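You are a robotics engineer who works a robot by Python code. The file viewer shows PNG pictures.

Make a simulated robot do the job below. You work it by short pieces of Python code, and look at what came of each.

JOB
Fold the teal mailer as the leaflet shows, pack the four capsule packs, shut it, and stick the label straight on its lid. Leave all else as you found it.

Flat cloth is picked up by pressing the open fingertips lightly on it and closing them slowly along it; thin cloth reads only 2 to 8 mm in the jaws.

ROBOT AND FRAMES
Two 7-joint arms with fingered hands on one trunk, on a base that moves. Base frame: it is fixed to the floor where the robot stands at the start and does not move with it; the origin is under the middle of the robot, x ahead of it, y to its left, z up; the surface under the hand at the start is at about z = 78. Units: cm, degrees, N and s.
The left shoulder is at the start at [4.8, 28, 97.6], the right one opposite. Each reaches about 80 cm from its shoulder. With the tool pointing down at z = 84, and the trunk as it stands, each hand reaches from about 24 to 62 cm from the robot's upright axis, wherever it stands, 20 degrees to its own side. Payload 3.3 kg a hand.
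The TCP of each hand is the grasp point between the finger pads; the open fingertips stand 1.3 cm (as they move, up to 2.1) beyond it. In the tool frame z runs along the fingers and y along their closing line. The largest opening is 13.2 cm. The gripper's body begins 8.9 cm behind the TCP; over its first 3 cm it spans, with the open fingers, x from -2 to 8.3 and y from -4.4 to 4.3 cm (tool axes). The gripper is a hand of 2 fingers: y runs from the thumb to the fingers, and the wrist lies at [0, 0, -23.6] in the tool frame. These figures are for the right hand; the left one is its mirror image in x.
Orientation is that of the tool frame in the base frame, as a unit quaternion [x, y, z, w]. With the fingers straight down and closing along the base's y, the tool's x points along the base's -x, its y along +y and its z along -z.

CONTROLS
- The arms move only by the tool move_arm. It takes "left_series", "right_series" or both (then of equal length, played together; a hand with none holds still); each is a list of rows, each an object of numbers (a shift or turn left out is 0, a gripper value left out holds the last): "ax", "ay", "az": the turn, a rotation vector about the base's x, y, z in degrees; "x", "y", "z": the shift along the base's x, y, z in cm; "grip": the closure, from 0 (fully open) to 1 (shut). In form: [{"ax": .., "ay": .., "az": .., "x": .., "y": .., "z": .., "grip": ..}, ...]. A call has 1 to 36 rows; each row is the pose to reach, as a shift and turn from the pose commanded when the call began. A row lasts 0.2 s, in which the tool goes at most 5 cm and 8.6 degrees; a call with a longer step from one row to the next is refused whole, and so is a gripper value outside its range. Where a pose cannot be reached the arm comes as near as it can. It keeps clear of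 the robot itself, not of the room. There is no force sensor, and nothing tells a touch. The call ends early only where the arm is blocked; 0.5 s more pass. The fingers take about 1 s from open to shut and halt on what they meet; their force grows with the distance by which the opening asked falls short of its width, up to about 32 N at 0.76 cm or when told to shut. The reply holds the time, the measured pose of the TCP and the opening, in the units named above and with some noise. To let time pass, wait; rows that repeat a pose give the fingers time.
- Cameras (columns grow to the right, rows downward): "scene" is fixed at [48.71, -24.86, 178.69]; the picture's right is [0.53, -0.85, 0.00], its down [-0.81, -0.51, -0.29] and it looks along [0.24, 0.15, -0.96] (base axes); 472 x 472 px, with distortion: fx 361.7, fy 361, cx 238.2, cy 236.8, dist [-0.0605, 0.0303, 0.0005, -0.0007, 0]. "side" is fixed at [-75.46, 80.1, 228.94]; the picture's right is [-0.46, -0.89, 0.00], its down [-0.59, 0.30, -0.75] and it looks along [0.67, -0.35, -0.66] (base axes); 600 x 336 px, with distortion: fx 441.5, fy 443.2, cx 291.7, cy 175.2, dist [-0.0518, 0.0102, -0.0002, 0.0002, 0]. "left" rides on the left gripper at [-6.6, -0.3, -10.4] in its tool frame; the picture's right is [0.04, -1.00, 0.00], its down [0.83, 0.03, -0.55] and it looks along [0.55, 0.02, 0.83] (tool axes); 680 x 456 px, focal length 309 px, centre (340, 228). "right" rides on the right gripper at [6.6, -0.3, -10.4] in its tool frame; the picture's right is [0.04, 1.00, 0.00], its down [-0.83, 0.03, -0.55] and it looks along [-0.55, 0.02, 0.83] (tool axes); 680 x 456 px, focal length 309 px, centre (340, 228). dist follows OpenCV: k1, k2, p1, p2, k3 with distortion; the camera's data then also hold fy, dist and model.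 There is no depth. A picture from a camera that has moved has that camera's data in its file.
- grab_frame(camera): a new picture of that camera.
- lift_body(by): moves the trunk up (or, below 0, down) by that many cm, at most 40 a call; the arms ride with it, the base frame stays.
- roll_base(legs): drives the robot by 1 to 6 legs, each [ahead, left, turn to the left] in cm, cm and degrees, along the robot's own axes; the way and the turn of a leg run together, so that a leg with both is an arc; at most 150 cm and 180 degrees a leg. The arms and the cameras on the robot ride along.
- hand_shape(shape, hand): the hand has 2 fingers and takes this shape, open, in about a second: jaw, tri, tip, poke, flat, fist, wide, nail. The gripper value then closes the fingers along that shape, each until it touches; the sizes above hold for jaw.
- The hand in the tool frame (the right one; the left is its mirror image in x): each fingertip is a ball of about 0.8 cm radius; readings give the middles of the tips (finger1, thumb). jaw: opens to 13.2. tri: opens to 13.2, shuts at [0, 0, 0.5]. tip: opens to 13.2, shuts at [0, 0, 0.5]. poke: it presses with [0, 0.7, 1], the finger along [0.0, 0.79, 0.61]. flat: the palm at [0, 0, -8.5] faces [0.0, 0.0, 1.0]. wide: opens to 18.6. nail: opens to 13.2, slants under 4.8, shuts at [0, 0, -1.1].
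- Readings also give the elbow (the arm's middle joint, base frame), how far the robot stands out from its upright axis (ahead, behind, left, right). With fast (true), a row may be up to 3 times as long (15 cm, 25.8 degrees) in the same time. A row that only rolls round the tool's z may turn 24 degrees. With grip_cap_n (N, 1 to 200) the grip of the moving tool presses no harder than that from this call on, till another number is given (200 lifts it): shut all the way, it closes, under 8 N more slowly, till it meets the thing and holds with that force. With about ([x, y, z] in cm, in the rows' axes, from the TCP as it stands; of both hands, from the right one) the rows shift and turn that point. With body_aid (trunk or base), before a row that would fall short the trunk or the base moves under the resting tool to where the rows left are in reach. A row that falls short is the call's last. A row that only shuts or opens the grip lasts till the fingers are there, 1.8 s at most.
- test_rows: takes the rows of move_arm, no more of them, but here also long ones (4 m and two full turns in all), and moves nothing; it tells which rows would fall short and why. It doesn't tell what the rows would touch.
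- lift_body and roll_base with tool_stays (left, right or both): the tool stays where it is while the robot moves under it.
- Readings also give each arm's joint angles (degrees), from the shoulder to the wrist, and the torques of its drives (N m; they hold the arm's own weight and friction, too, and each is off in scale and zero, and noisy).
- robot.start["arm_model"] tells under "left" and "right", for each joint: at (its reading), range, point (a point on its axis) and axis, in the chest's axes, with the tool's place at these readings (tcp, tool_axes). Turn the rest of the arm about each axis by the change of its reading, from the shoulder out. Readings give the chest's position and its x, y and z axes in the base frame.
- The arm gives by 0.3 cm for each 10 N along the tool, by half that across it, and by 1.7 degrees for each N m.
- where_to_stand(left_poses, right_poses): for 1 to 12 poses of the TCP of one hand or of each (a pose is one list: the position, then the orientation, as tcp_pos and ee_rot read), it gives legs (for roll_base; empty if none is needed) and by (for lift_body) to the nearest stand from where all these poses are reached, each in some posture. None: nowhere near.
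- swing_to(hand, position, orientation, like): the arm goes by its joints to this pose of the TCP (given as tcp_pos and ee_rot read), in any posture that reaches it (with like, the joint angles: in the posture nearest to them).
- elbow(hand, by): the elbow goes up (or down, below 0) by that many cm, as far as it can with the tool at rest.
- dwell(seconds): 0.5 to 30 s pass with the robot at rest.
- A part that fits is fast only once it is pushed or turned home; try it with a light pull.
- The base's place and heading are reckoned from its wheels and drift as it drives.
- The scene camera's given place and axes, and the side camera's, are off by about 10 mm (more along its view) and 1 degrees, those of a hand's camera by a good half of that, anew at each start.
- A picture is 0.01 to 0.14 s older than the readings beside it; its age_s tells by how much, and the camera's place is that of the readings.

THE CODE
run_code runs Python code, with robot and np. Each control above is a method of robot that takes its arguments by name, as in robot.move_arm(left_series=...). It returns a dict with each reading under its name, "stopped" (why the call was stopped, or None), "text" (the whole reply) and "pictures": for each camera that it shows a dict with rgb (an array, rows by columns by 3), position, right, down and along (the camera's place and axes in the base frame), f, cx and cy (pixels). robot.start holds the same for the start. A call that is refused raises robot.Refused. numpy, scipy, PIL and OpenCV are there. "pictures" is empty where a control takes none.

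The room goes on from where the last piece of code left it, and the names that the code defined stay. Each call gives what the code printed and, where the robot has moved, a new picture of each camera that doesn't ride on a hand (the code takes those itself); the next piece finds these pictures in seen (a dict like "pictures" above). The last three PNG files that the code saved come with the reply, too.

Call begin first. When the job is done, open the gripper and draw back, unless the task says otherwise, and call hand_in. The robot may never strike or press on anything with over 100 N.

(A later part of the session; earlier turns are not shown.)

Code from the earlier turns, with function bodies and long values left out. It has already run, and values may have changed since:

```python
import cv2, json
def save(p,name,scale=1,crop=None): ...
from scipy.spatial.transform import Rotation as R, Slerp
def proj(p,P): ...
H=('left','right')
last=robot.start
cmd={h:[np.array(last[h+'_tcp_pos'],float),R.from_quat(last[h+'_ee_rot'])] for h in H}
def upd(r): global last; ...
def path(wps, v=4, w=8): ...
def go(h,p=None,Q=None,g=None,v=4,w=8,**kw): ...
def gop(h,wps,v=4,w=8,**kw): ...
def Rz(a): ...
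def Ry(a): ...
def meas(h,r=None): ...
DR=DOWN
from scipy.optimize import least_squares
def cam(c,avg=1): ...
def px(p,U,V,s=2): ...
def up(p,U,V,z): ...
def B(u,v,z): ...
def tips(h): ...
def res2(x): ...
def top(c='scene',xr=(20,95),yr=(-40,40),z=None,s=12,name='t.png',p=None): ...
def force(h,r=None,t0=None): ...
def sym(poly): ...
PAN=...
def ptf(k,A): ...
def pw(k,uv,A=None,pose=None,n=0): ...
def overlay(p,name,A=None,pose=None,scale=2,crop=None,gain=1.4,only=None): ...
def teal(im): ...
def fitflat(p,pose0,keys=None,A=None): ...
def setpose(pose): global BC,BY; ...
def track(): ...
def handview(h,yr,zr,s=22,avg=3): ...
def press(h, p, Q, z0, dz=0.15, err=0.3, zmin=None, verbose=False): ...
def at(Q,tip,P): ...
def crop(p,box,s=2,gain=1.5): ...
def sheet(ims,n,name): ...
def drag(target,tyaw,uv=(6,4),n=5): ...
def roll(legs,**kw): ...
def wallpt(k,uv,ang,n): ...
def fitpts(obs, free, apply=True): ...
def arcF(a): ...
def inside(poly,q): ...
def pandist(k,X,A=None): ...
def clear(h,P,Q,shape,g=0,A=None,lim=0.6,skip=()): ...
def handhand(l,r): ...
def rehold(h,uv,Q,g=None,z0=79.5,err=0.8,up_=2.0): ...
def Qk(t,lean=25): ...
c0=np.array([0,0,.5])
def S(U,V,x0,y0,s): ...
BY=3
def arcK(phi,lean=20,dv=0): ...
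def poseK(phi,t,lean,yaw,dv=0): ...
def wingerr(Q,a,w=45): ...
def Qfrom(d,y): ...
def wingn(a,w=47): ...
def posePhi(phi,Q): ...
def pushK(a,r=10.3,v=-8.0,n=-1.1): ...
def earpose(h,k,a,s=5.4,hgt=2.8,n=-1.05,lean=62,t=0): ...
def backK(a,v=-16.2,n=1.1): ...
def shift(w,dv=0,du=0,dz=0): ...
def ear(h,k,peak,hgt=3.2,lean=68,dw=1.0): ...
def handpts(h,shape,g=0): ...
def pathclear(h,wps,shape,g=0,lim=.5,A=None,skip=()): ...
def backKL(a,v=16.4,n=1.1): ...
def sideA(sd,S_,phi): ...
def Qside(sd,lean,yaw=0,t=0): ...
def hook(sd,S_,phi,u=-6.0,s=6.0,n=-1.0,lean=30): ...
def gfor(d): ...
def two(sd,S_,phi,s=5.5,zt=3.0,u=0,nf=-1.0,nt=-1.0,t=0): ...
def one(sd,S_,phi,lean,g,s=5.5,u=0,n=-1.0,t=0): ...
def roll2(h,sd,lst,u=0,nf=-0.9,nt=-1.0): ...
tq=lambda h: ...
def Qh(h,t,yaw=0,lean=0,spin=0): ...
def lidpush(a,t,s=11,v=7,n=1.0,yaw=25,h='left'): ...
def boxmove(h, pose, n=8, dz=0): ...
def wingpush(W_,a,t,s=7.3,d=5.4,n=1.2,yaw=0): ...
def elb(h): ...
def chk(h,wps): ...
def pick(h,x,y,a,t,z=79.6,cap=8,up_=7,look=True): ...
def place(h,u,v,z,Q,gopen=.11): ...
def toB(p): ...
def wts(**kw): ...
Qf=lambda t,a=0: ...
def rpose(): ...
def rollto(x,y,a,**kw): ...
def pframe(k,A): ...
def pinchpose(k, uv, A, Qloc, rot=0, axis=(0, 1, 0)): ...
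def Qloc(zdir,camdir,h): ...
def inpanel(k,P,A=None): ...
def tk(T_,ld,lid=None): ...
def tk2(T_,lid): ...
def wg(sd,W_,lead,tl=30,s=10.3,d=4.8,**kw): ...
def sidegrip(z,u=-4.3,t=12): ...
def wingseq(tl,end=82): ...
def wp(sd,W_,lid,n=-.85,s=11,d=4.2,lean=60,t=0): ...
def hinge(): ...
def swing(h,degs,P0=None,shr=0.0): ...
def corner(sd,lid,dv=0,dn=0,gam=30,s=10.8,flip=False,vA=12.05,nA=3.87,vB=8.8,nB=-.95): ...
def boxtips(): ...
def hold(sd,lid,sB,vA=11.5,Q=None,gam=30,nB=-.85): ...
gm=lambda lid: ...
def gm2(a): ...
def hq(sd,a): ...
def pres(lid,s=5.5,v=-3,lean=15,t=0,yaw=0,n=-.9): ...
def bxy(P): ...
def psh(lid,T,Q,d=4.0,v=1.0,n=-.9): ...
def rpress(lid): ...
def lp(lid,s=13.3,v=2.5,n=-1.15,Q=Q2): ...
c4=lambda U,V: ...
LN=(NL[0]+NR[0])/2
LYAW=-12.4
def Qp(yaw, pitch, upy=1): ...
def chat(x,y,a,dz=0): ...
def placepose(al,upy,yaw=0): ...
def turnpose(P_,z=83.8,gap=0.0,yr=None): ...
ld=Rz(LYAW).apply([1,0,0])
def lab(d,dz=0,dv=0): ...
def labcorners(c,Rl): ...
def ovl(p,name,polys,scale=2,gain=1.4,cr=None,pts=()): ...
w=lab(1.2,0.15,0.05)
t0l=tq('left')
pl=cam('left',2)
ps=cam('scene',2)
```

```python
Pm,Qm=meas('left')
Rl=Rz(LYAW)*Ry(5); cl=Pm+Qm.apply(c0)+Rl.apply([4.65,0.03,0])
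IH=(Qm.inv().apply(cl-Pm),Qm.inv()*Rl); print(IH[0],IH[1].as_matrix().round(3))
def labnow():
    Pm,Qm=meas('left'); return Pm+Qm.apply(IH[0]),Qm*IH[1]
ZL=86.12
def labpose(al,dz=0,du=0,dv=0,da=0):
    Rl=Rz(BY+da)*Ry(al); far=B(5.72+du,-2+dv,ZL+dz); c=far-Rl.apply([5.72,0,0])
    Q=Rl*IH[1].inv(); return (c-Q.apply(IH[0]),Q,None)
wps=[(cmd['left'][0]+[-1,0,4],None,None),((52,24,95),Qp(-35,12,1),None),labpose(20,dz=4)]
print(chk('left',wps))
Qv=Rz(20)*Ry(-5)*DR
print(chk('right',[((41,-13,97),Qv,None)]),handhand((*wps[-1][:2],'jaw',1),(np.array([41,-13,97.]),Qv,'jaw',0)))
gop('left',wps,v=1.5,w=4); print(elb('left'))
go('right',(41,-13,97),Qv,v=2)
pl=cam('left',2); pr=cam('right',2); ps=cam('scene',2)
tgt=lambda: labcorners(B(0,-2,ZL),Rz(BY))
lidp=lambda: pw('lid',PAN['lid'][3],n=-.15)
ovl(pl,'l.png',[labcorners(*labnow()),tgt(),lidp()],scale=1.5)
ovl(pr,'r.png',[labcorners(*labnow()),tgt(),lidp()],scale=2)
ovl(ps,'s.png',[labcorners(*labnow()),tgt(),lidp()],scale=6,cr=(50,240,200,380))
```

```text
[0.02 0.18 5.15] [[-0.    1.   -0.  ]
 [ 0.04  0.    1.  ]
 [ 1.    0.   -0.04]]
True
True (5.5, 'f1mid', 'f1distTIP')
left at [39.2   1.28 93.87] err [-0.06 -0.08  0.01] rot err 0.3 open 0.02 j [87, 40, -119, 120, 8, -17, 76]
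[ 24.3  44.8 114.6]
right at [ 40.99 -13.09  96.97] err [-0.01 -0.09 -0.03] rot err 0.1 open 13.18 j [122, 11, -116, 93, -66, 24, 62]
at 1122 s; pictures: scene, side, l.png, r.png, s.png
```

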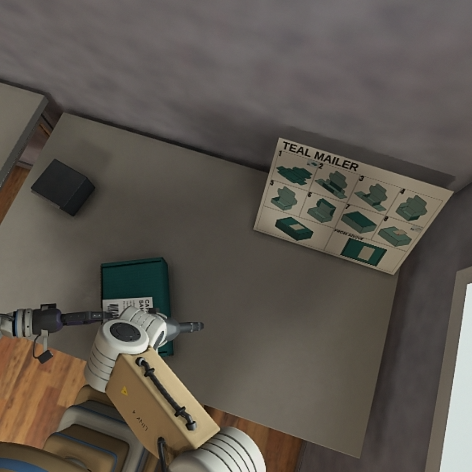

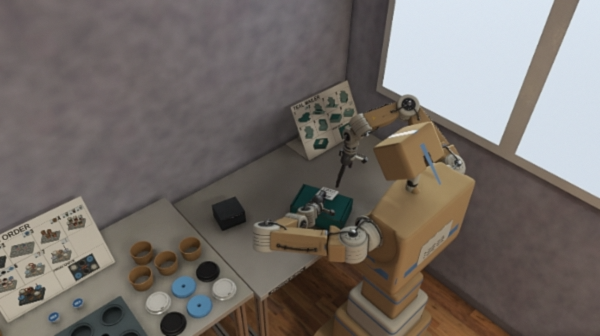

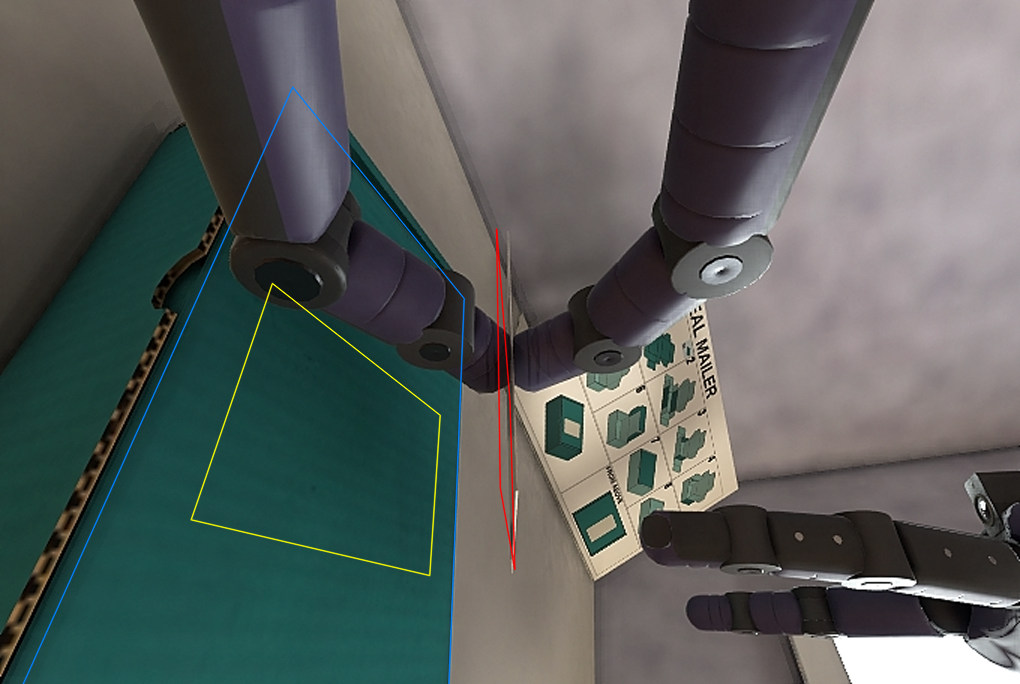

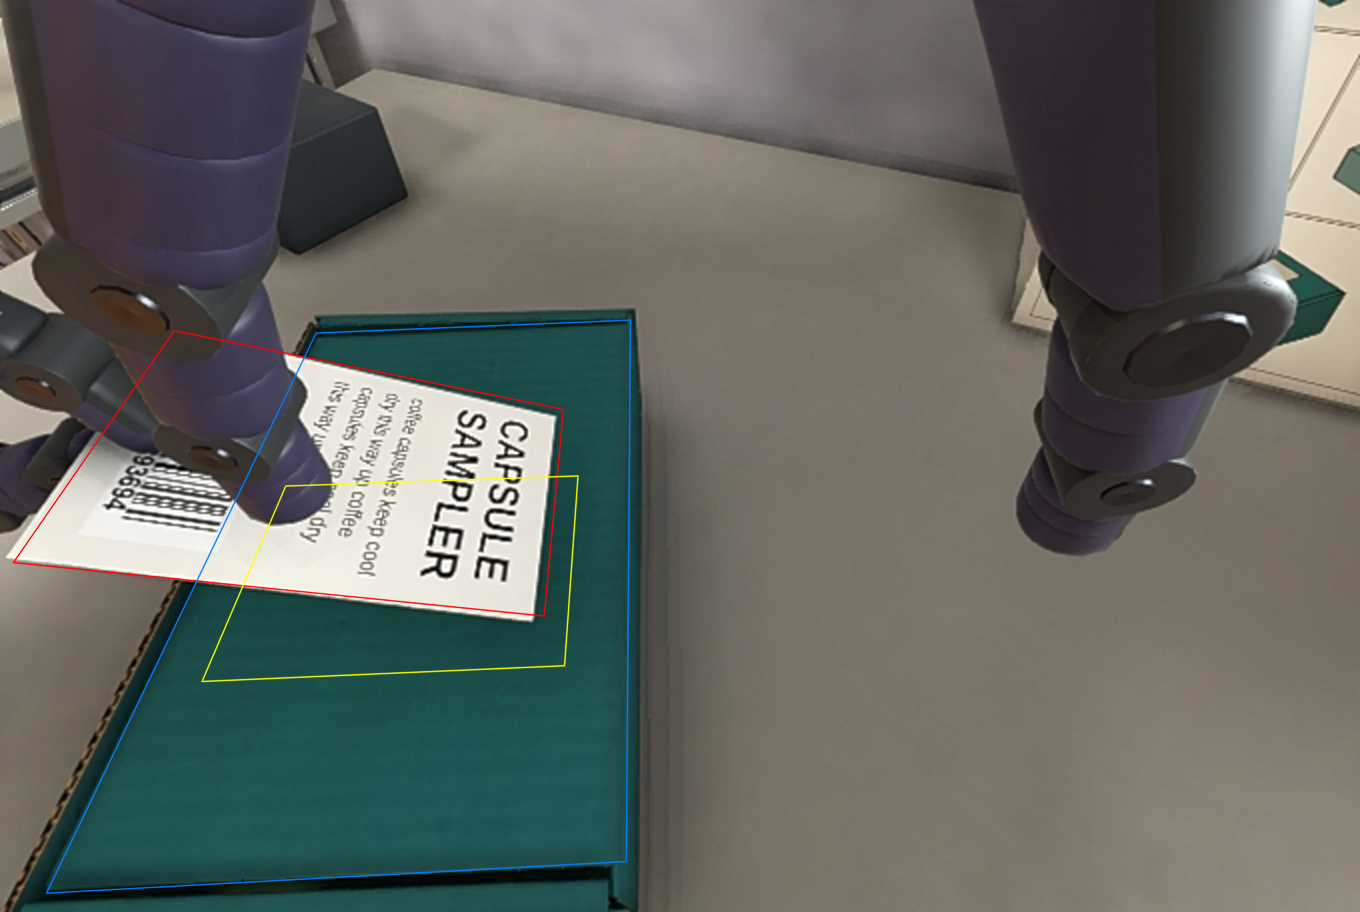

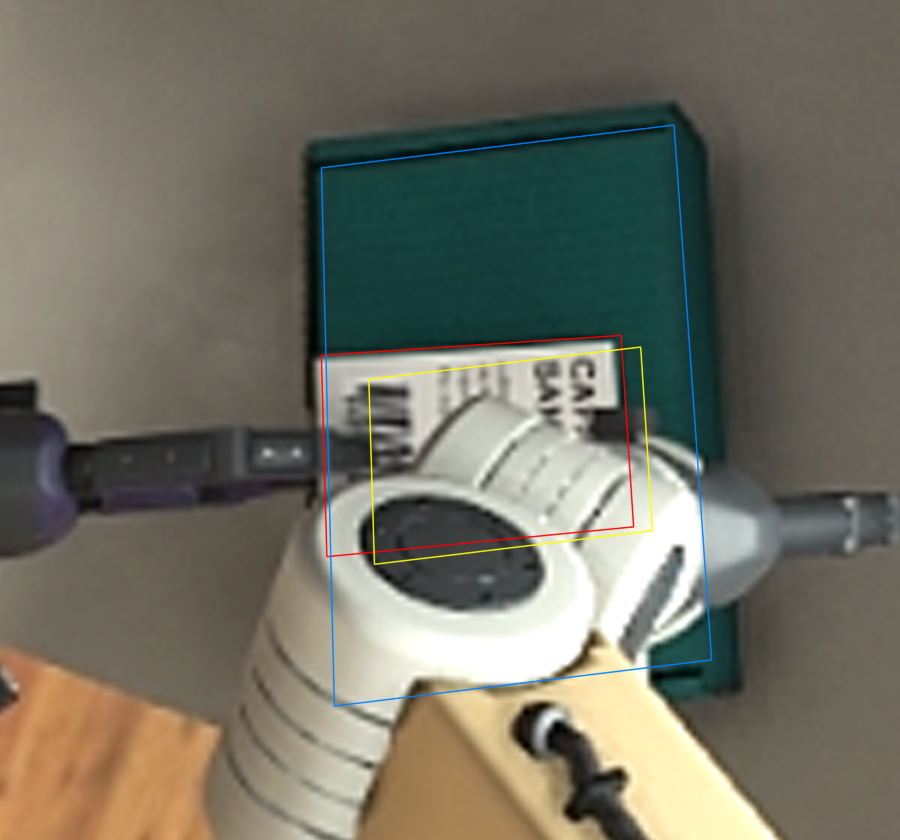

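```python
Qv=Rz(25)*Ry(3)*DR; pv=np.array([42.5,-4.5,104])
print(chk('right',[(pv,Qv,None)]),handhand((*cmd['left'],'jaw',1),(pv,Qv,'jaw',0)))
gop('right',[((41,-13,103),Qv,None),(pv,Qv,None)],v=2)
pr=cam('right',4); pl=cam('left',2)
ovl(pr,'r.png',[labcorners(*labnow()),tgt(),lidp()],scale=4,cr=(170,170,490,456),gain=1.2)
save(crop(pr,(170,170,490,456),4,1.7),'r2.png')
save(crop(pl,(280,120,400,420),4,1.3),'l.png')
```

```text
right hand would fall short: row 3 (row 3: the arm would meet the robot's body; short by 2.2 cm and 2.0 degrees; the last pose is in reach with the trunk moved by -5.0 cm; with body_aid the robot looks for a place from which the r (3.0, 'f1prox', 'f1distTIP')
Traceback (most recent call last):
  File "code229", line 4, in <module>
    gop('right',[((41,-13,103),Qv,None),(pv,Qv,None)],v=2)
    ~~~^^^^^^^^^^^^^^^^^^^^^^^^^^^^^^^^^^^^^^^^^^^^^^^^^^^
  File "code3", line 57, in gop
    def gop(h,wps,v=4,w=8,**kw): return play(path({h:wps},v,w),**kw)
                                        ~~~~^^^^^^^^^^^^^^^^^^^^^^^^
  File "code23", line 12, in play
    if not ok: raise Short(t)
               ^^^^^^^^^^^^^^
Short: right hand would fall short: row 7, 8 (row 7: the arm would meet the robot's body; short by 1.1 cm and 0.0 degrees; the last pose is in reach with the trunk moved by -5.0 cm; with body_aid the robot looks for a place from which the rows are in reach)
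at 1122 s; pictures: scene, side
```

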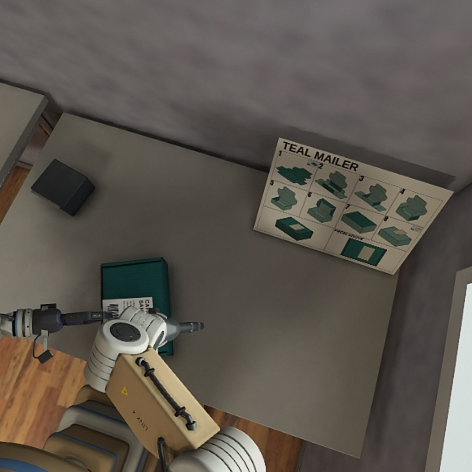

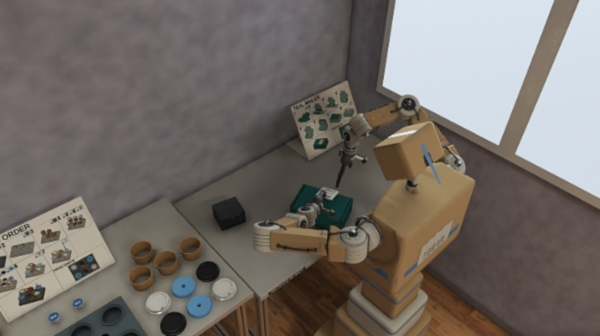

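```python
def Qpin(t): return Rz(BY+180)*Ry(-t)*DR
pv=B(8,-2,99); print(pv,Qpin(5).apply([0,0,1]))
wps=[((42,-17,100),Rz(65)*Ry(-5)*DR,None),(pv,Qpin(3),None)]
print(chk('right',wps+[(B(4.8,-2,87.6),Qpin(12),None)]))
print([handhand((*cmd['left'],'jaw',1),(p_,Q_,'jaw',0))[0] for p_,Q_,_ in path({'right':wps},4,8)['right']])
```

```text
[44.52 -9.98 99.  ] [-0.04  0.08 -1.  ]
True
[6.7, 8.0, 9.4, 10.9, 12.5, 14.1, 13.9, 13.7, 13.5, 13.3, 13.1, 12.9, 12.6]
at 1122 s; pictures: scene, side
```

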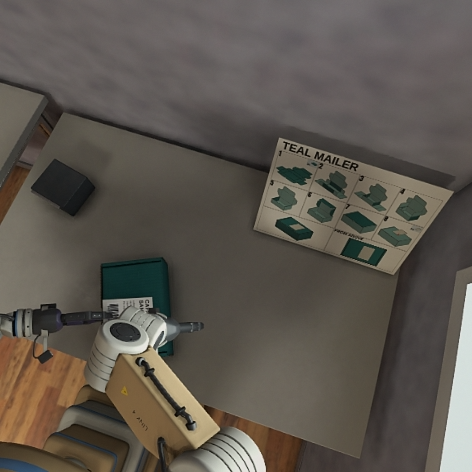

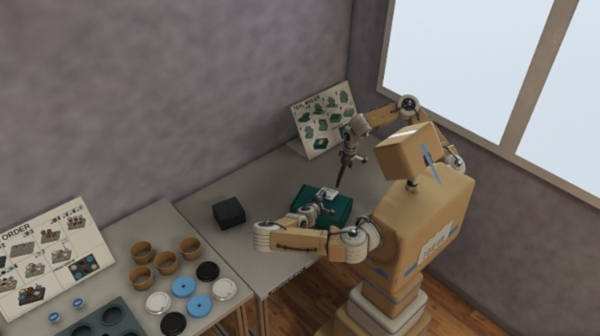

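```python
gop('right',wps,v=2)
w=labpose(20,dz=1.0); go('left',w[0],w[1],v=0.8)
pr=cam('right',4); pl=cam('left',2)
ovl(pr,'r.png',[labcorners(*labnow()),tgt(),lidp()],scale=3.5,cr=(130,150,540,456),gain=1.2)
save(crop(pr,(130,150,540,456),3.5,1.7),'r2.png')
ovl(pl,'l.png',[labcorners(*labnow()),tgt(),lidp()],scale=2)
```

```text
right at [44.6  -9.95 98.96] err [ 0.09  0.02 -0.04] rot err 0.2 open 13.18 j [126, -4, -133, 70, -54, 49, -38]
left at [39.19  1.22 90.83] err [-0.06 -0.13 -0.03] rot err 0.2 open 0.02 j [82, 38, -120, 116, 12, -15, 72]
at 1126 s; pictures: scene, side, r.png, r2.png, l.png
```

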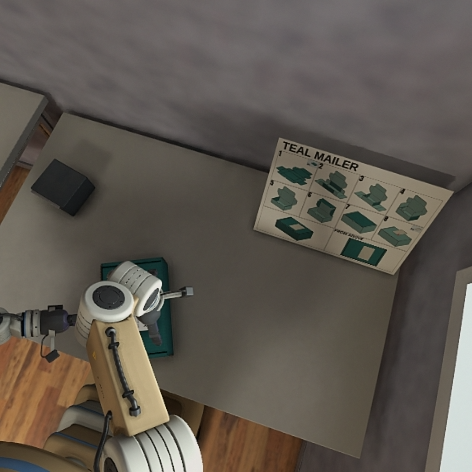

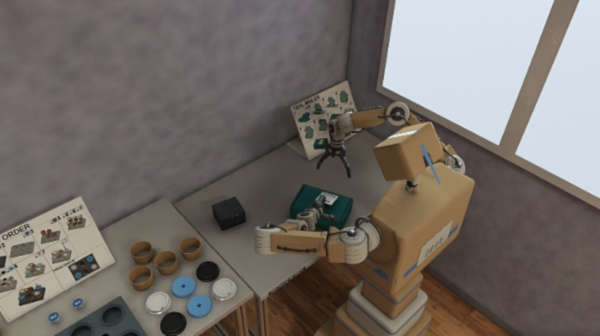

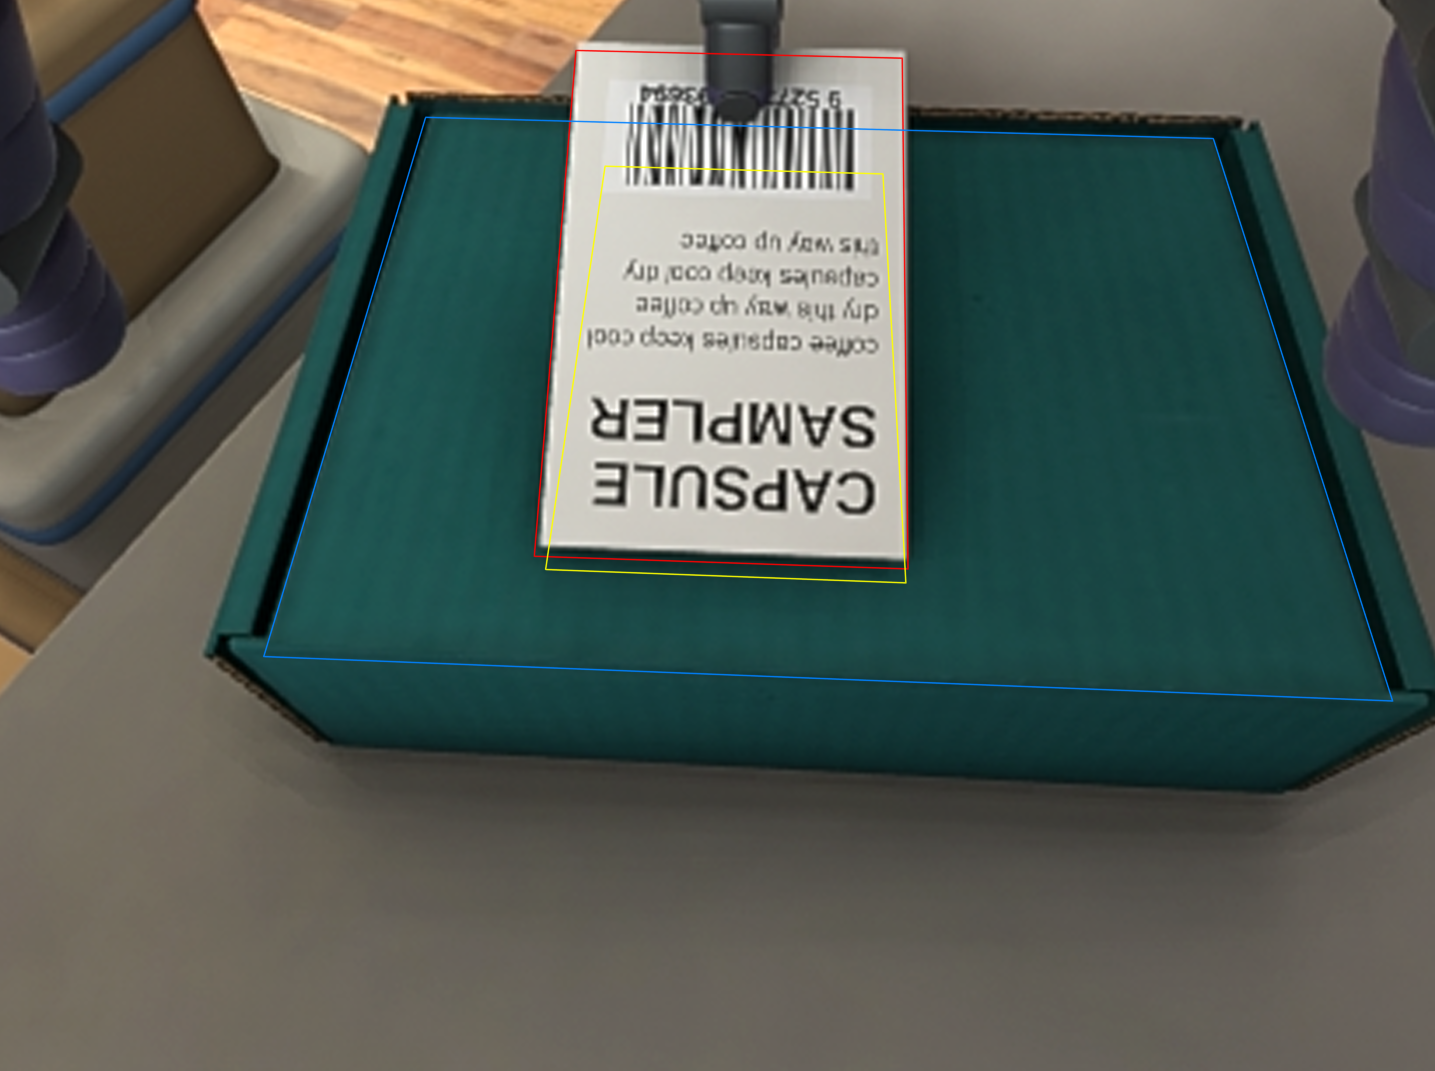

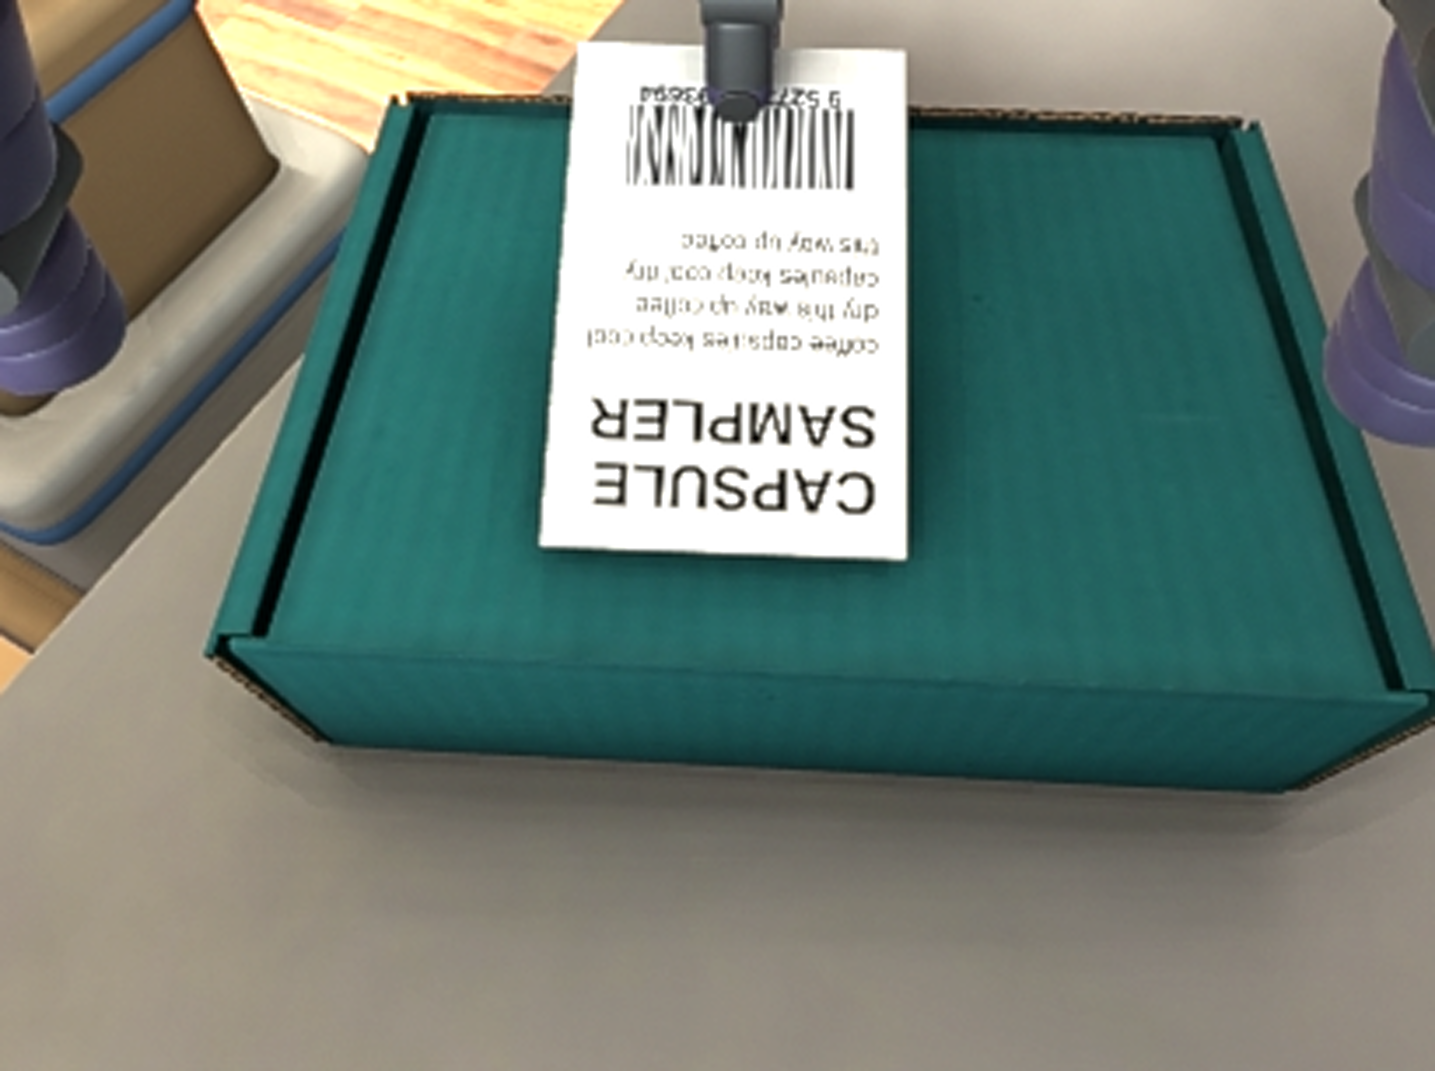

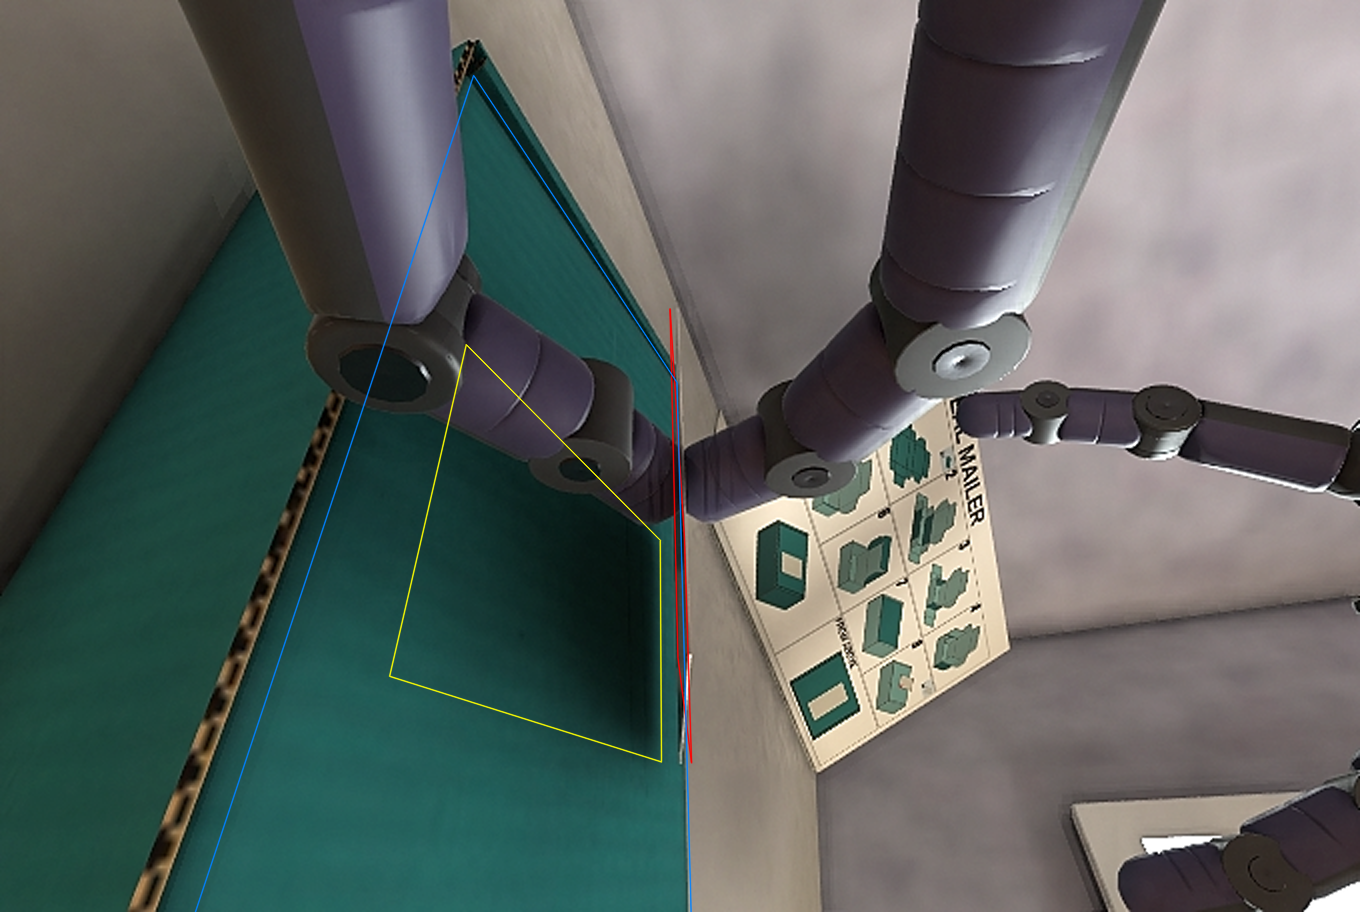

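```python
c3=lambda U,V:S(U,V,130,150,3.5)
obs=[(pr,'SR',(8,-20.15),*c3(206,653)),(pr,'SR',(8,-12.3),*c3(322,741)),(pr,'SR',(-8,-20.15),*c3(392,98)),(pr,'SL',(-8,20.15),*c3(1257,125)),(pr,'SL',(8,12.3),*c3(1297,790))]
fitpts(obs,['x','y','a'])
for nm_,(U,V) in dict(br=(269,641),fr=(430,113),fl=(1213,137),bl=(1385,693)).items(): print(nm_,bxy(up(pr,*c3(U,V),86.1)))
def fitlab(ob,x0=None):
    c,Rl=labnow()
    def rs(x):
        C4=labcorners(c+x[:3],R.from_rotvec(np.radians(x[3:6]))*Rl)
        return np.concatenate([proj(p,C4[i:i+1])[0]-np.array(px(p,U,V)) for p,i,U,V in ob]+[x[:3]*.5,x[3:6]*.05])
    s=least_squares(rs,np.zeros(6)); print('res',np.round(s.fun,1)); x=s.x
    return c+x[:3],R.from_rotvec(np.radians(x[3:6]))*Rl
ob=[(pr,0,*c3(907,50)),(pr,1,*c3(578,42)),(pr,2,*c3(540,546)),(pr,3,*c3(907,559)),(pl,0,679,318),(pl,1,691,655),(pl,2,681,763)]
c,Rl=fitlab(ob)
print([bxy(x) for x in labcorners(c,Rl)],(Rz(-BY)*Rl).as_euler('ZYX',degrees=True))
print(bxy(tips('left')[0]),bxy(tips('left')[1]))
```

```text
{'x': 42.88, 'y': -1.69, 'a': -65.77} res [-1.   0.2 -1.5 -1.4 -0.7  0.8  1.4  0.3  4.4 -1.4]
br [  7.74 -11.13  86.1 ]
fr [ -7.27 -11.08  86.1 ]
fl [-7.36 11.05 86.1 ]
bl [ 7.69 11.23 86.1 ]
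res [ 1.1 -0.8  1.  -0.7  1.1 -2.2  0.8 -2.3 -0.2  5.3 -0.1 -0.8  0.2 -0.5 -0.   0.  -0.   0.1  0.1 -0. ]
[array([-4.72,  1.66, 91.21]), array([-4.65, -5.94, 91.22]), array([ 5.9 , -5.84, 86.79]), array([ 5.83,  1.76, 86.79])] [ 0.56 22.76 -0.03]
[-3.43 -2.11 91.17] [-4.03 -2.17 90.25]
at 1126 s; pictures: none, as the robot has not moved
```

```python
Pm,Qm=meas('left'); IH=(Qm.inv().apply(c-Pm),Qm.inv()*Rl)
far=c+Rl.apply([5.72,0,0]); Rr=Rz(-.35); p,Q=cmd['left']
pn=far+Rr.apply(p-far)+Rz(BY).apply([-.08,.04,-.72])
go('left',pn,Rr*Q,v=0.4)
pr0=cam('right',2)
QP=Qpin(12)
def pin(u,z,v=-2): return (B(u,v,z)-QP.apply(c0),QP,None)
w=pin(5.1,89.3); print(chk('right',[w]),handhand((*cmd['left'],'jaw',.85),(w[0],QP,'jaw',.72)))
go('right',B(6.5,-2,95),QP,g=.74,v=2,grip_cap_n=20); go('right',w[0],w[1],v=1.5)
print([bxy(t) for t in tips('right')],[bxy(t) for t in tips('left')])
pr=cam('right',3); pl=cam('left',2)
ovl(pr0,'r0.png',[labcorners(*labnow()),tgt(),lidp()],scale=3,cr=(130,150,540,400),gain=1.2)
ovl(pr,'r.png',[labcorners(*labnow()),tgt(),lidp()],scale=2,gain=1.2)
ovl(pl,'l.png',[labcorners(*labnow()),tgt(),lidp()],scale=2)
```

```text
left at [39.22  1.56 90.24] err [-0.1   0.09  0.1 ] rot err 0.1 open 0.02 j [81, 39, -120, 114, 13, -14, 72]
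True (7.3, 'f1distTIP', 'f1distTIP')
right at [43.89 -8.4  94.76] err [ 0.17  0.04 -0.24] rot err 0.5 open 8.06 j [119, 2, -129, 72, -50, 45, -36]
right at [43.24 -7.15 89.83] err [0.05 0.11 0.04] rot err 0.5 open 3.38 j [112, 0, -129, 72, -47, 38, -34]
[array([ 4.99, -4.38, 89.44]), array([ 4.99,  0.72, 89.34])] [array([-3.72, -1.96, 90.59]), array([-4.32, -2.01, 89.67])]
at 1130 s; pictures: scene, side, r0.png, r.png, l.png
```

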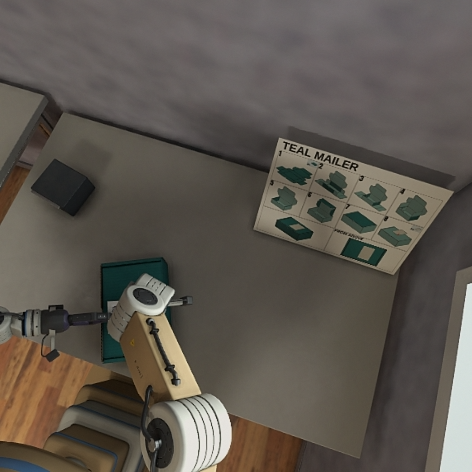

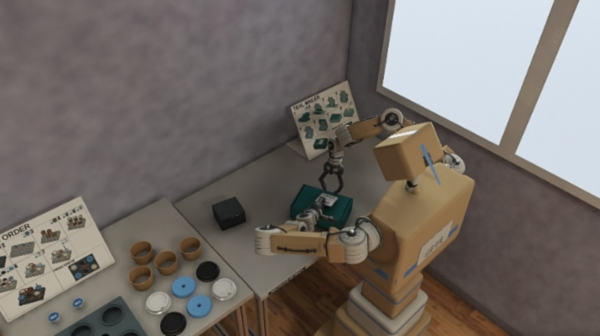

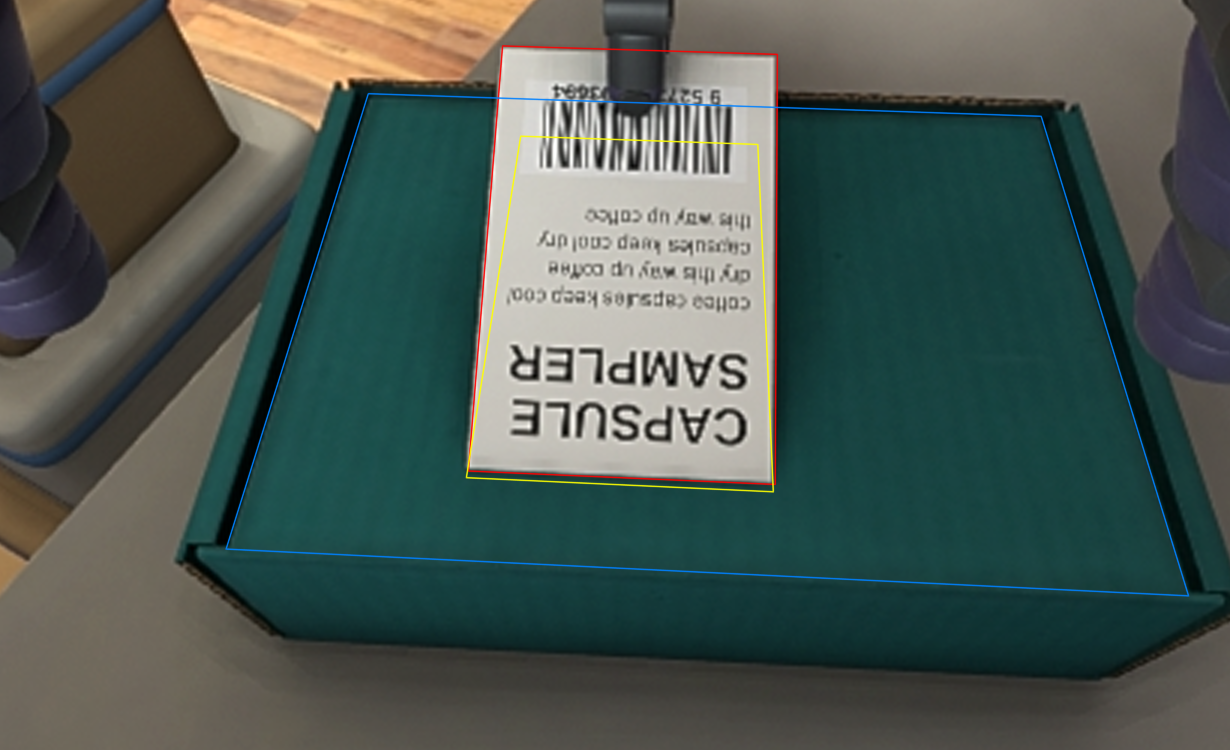

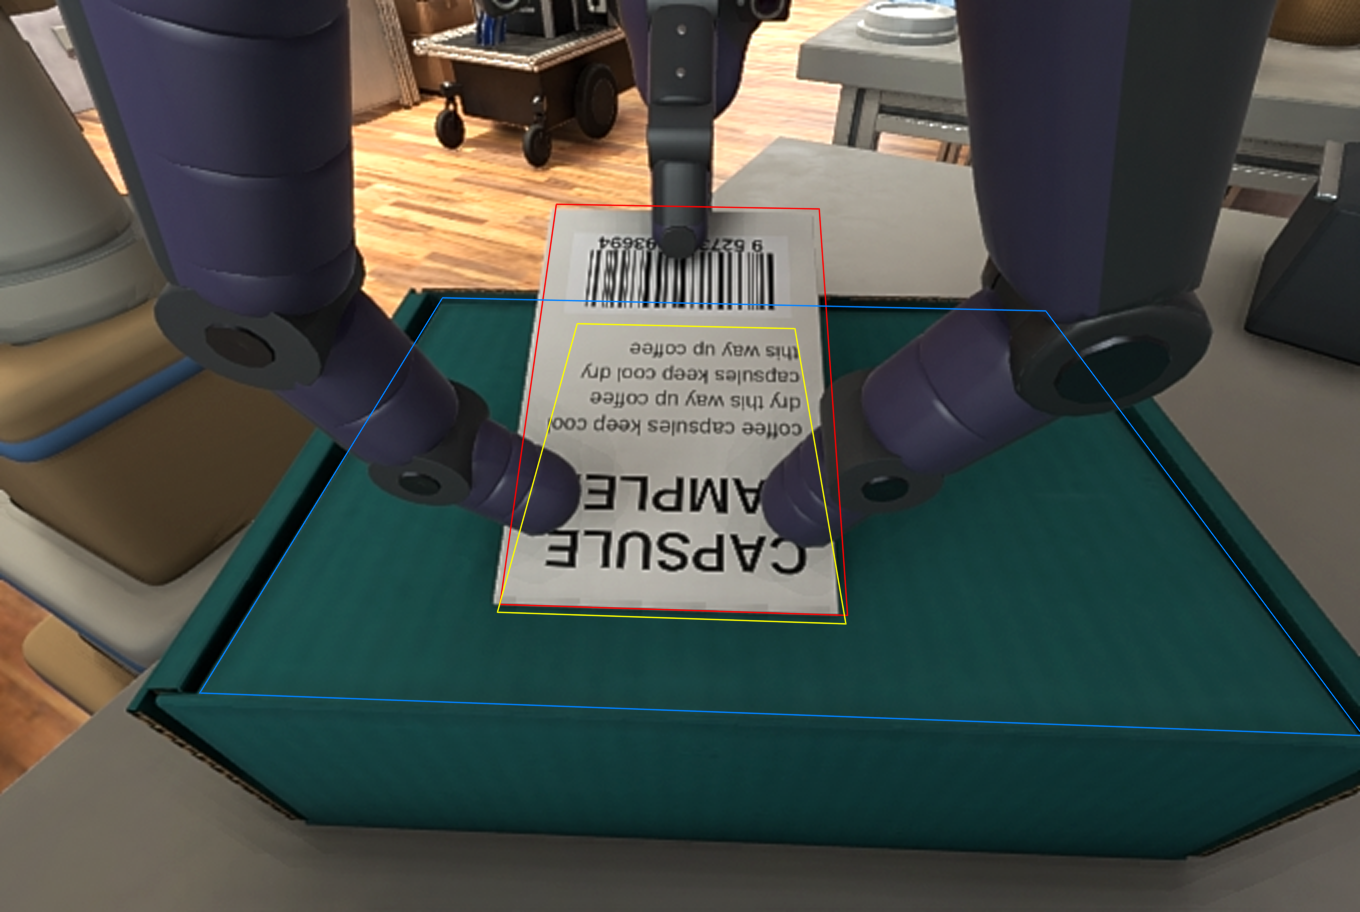

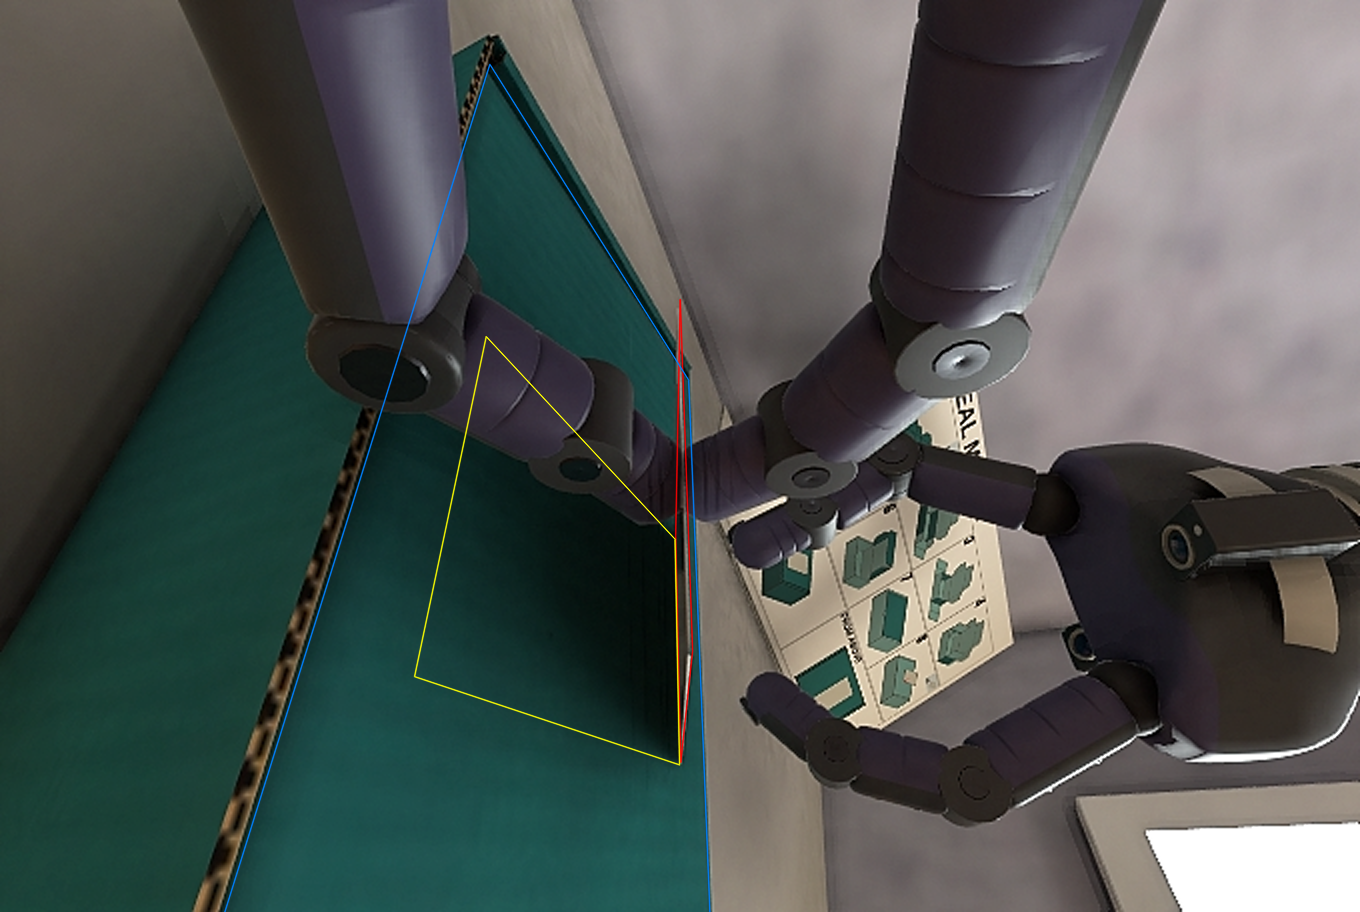

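```python
go('left',cmd['left'][0]+Rz(BY).apply([.2,0,-.05]),v=0.3)
QP=R.from_rotvec(Rz(BY).apply([np.radians(1.1),0,0]))*Qpin(12)
w=pin(5.12,88.2,-2.15); go('right',w[0],w[1],v=0.8)
t0r=tq('right')
for z in (87.8,87.6,87.45,87.3,87.15):
    w=pin(5.12,z,-2.15); go('right',w[0],w[1],v=0.3,quiet=True)
    f_=force('right',t0=t0r); print(z,[bxy(t).tolist() for t in tips('right')],np.round(f_,1),np.round(meas('right')[0]-w[0],2))
    if f_[2]>5: break
pr=cam('right',3); pl=cam('left',2)
ovl(pr,'r.png',[labcorners(*labnow()),tgt(),lidp()],scale=2,gain=1.2)
save(crop(pl,(280,160,480,420),4,1.6),'l.png')
```

```text
left at [39.3   1.32 90.02] err [-0.1   0.04 -0.07] rot err 0.1 open 0.02 j [81, 38, -120, 114, 13, -14, 72]
right at [43.18 -7.14 88.56] err [ 0.13  0.2  -0.13] rot err 0.5 open 3.41 j [111, 2, -128, 74, -46, 35, -34]
87.8 [[5.04, -4.61, 87.83], [5.02, 0.49, 87.83]] [0.8 0.  1. ] [-0.01  0.06 -0.02]
87.6 [[5.13, -4.58, 87.58], [5.12, 0.52, 87.58]] [0.1 0.2 0.2] [ 0.05 -0.02 -0.07]
87.45 [[5.17, -4.63, 87.47], [5.16, 0.41, 87.52]] [ 0.3 -0.8  4.2] [-0.03 -0.1   0.02]
87.3 [[5.24, -4.62, 87.39], [5.16, 0.46, 87.48]] [-0.9 -2.4  8.3] [ 0.01 -0.08  0.14]
at 1134 s; pictures: scene, side, r.png, l.png
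```

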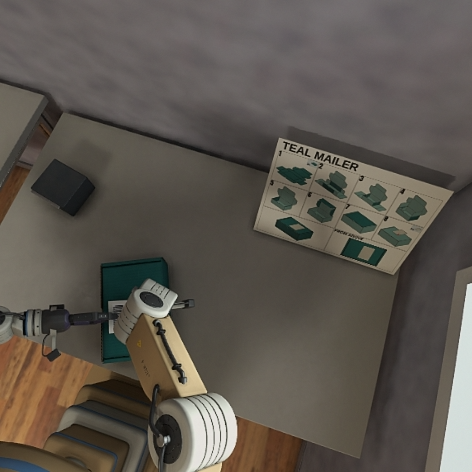

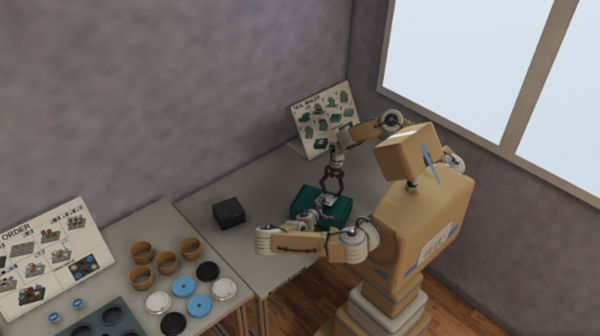

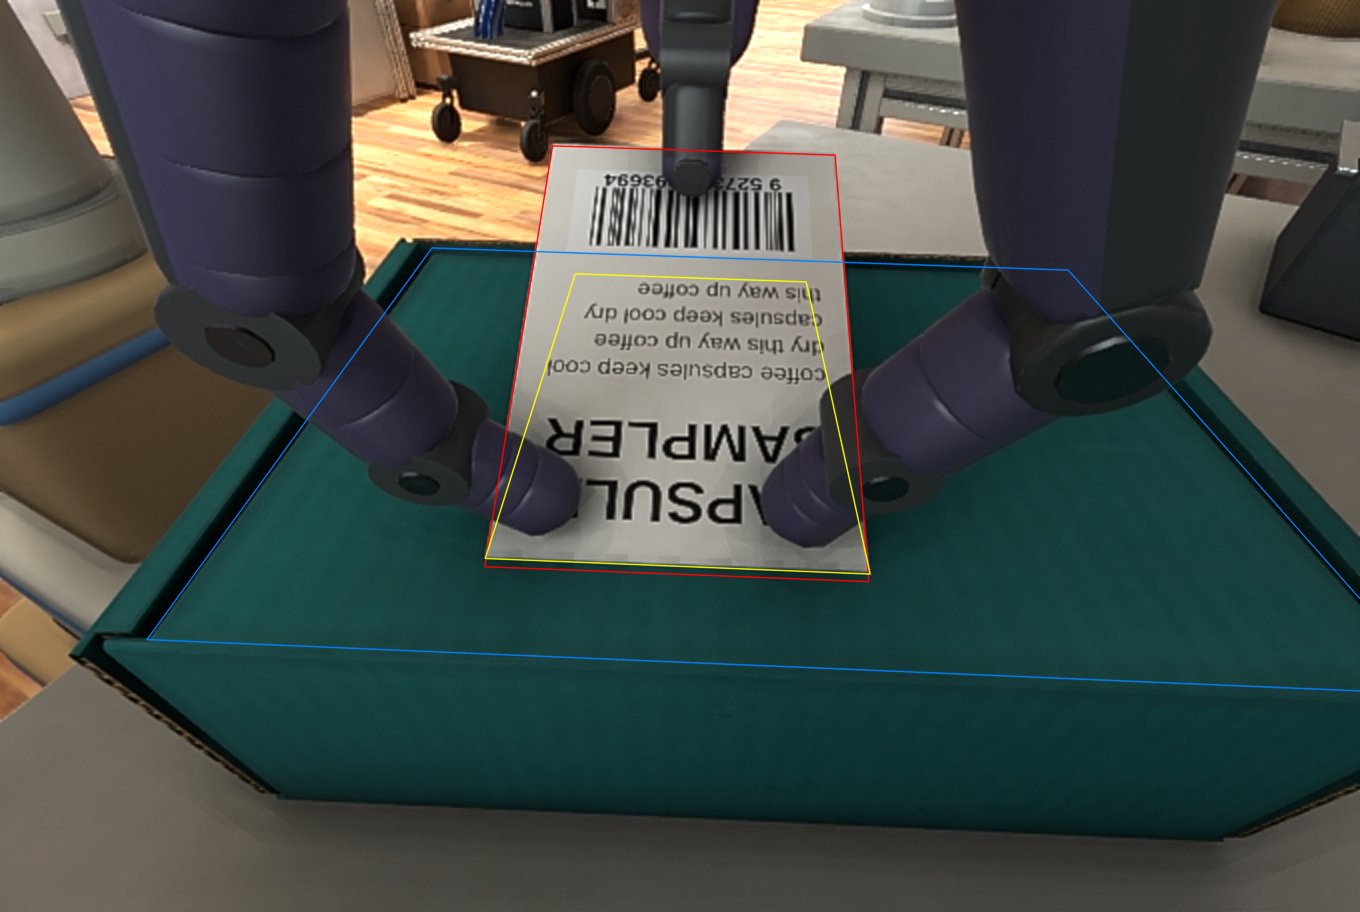

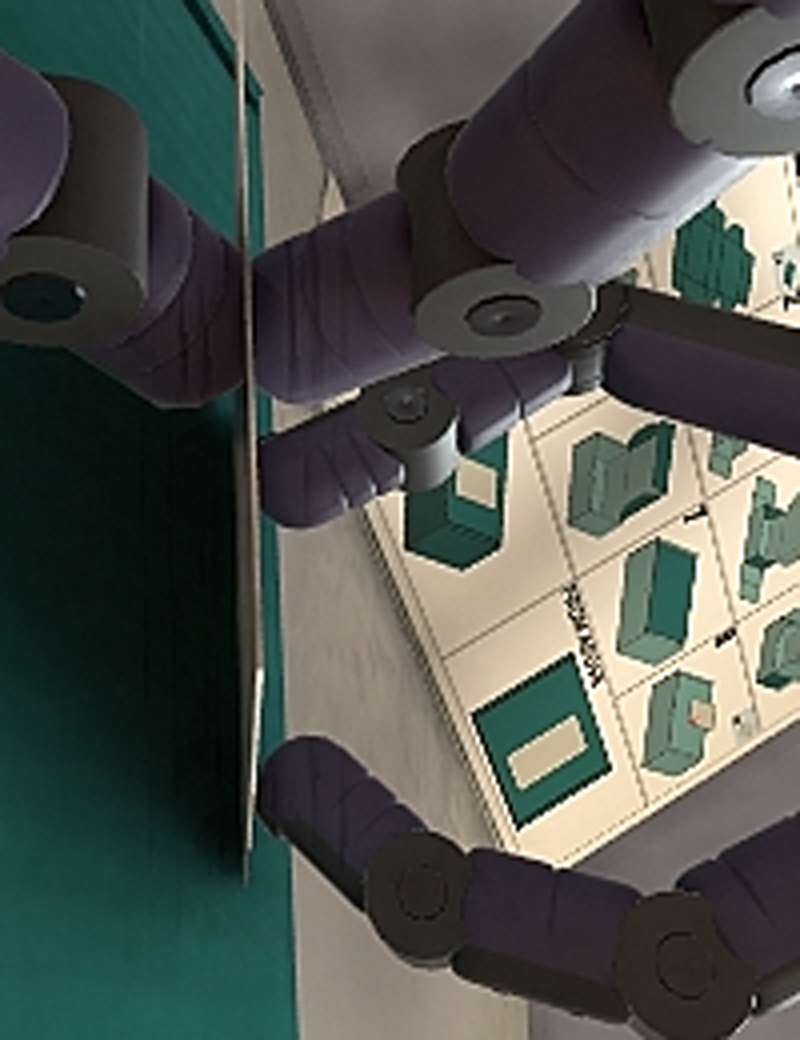

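```python
go('left',g=0.88)
w=pin(5.12,87.22,-2.15); go('right',w[0],w[1],v=0.3,quiet=True)
print([bxy(t).tolist() for t in tips('left')],[bxy(t).tolist() for t in tips('right')],np.round(force('right',t0=t0r),1))
pr=cam('right',2); pl=cam('left',2)
ovl(pr,'r.png',[tgt(),lidp()],scale=2,gain=1.2)
save(crop(pl,(150,100,480,420),3,1.6),'l.png')
```

```text
left at [39.29  1.31 90.03] err [-0.11  0.03 -0.06] rot err 0.1 open 2.12 j [81, 38, -120, 114, 13, -14, 72]
[[-3.16, -2.07, 91.32], [-4.34, -2.08, 88.32]] [[5.19, -4.61, 87.22], [5.12, 0.47, 87.32]] [ 0.3 -1.1  7.2]
at 1137 s; pictures: scene, side, r.png, l.png
```

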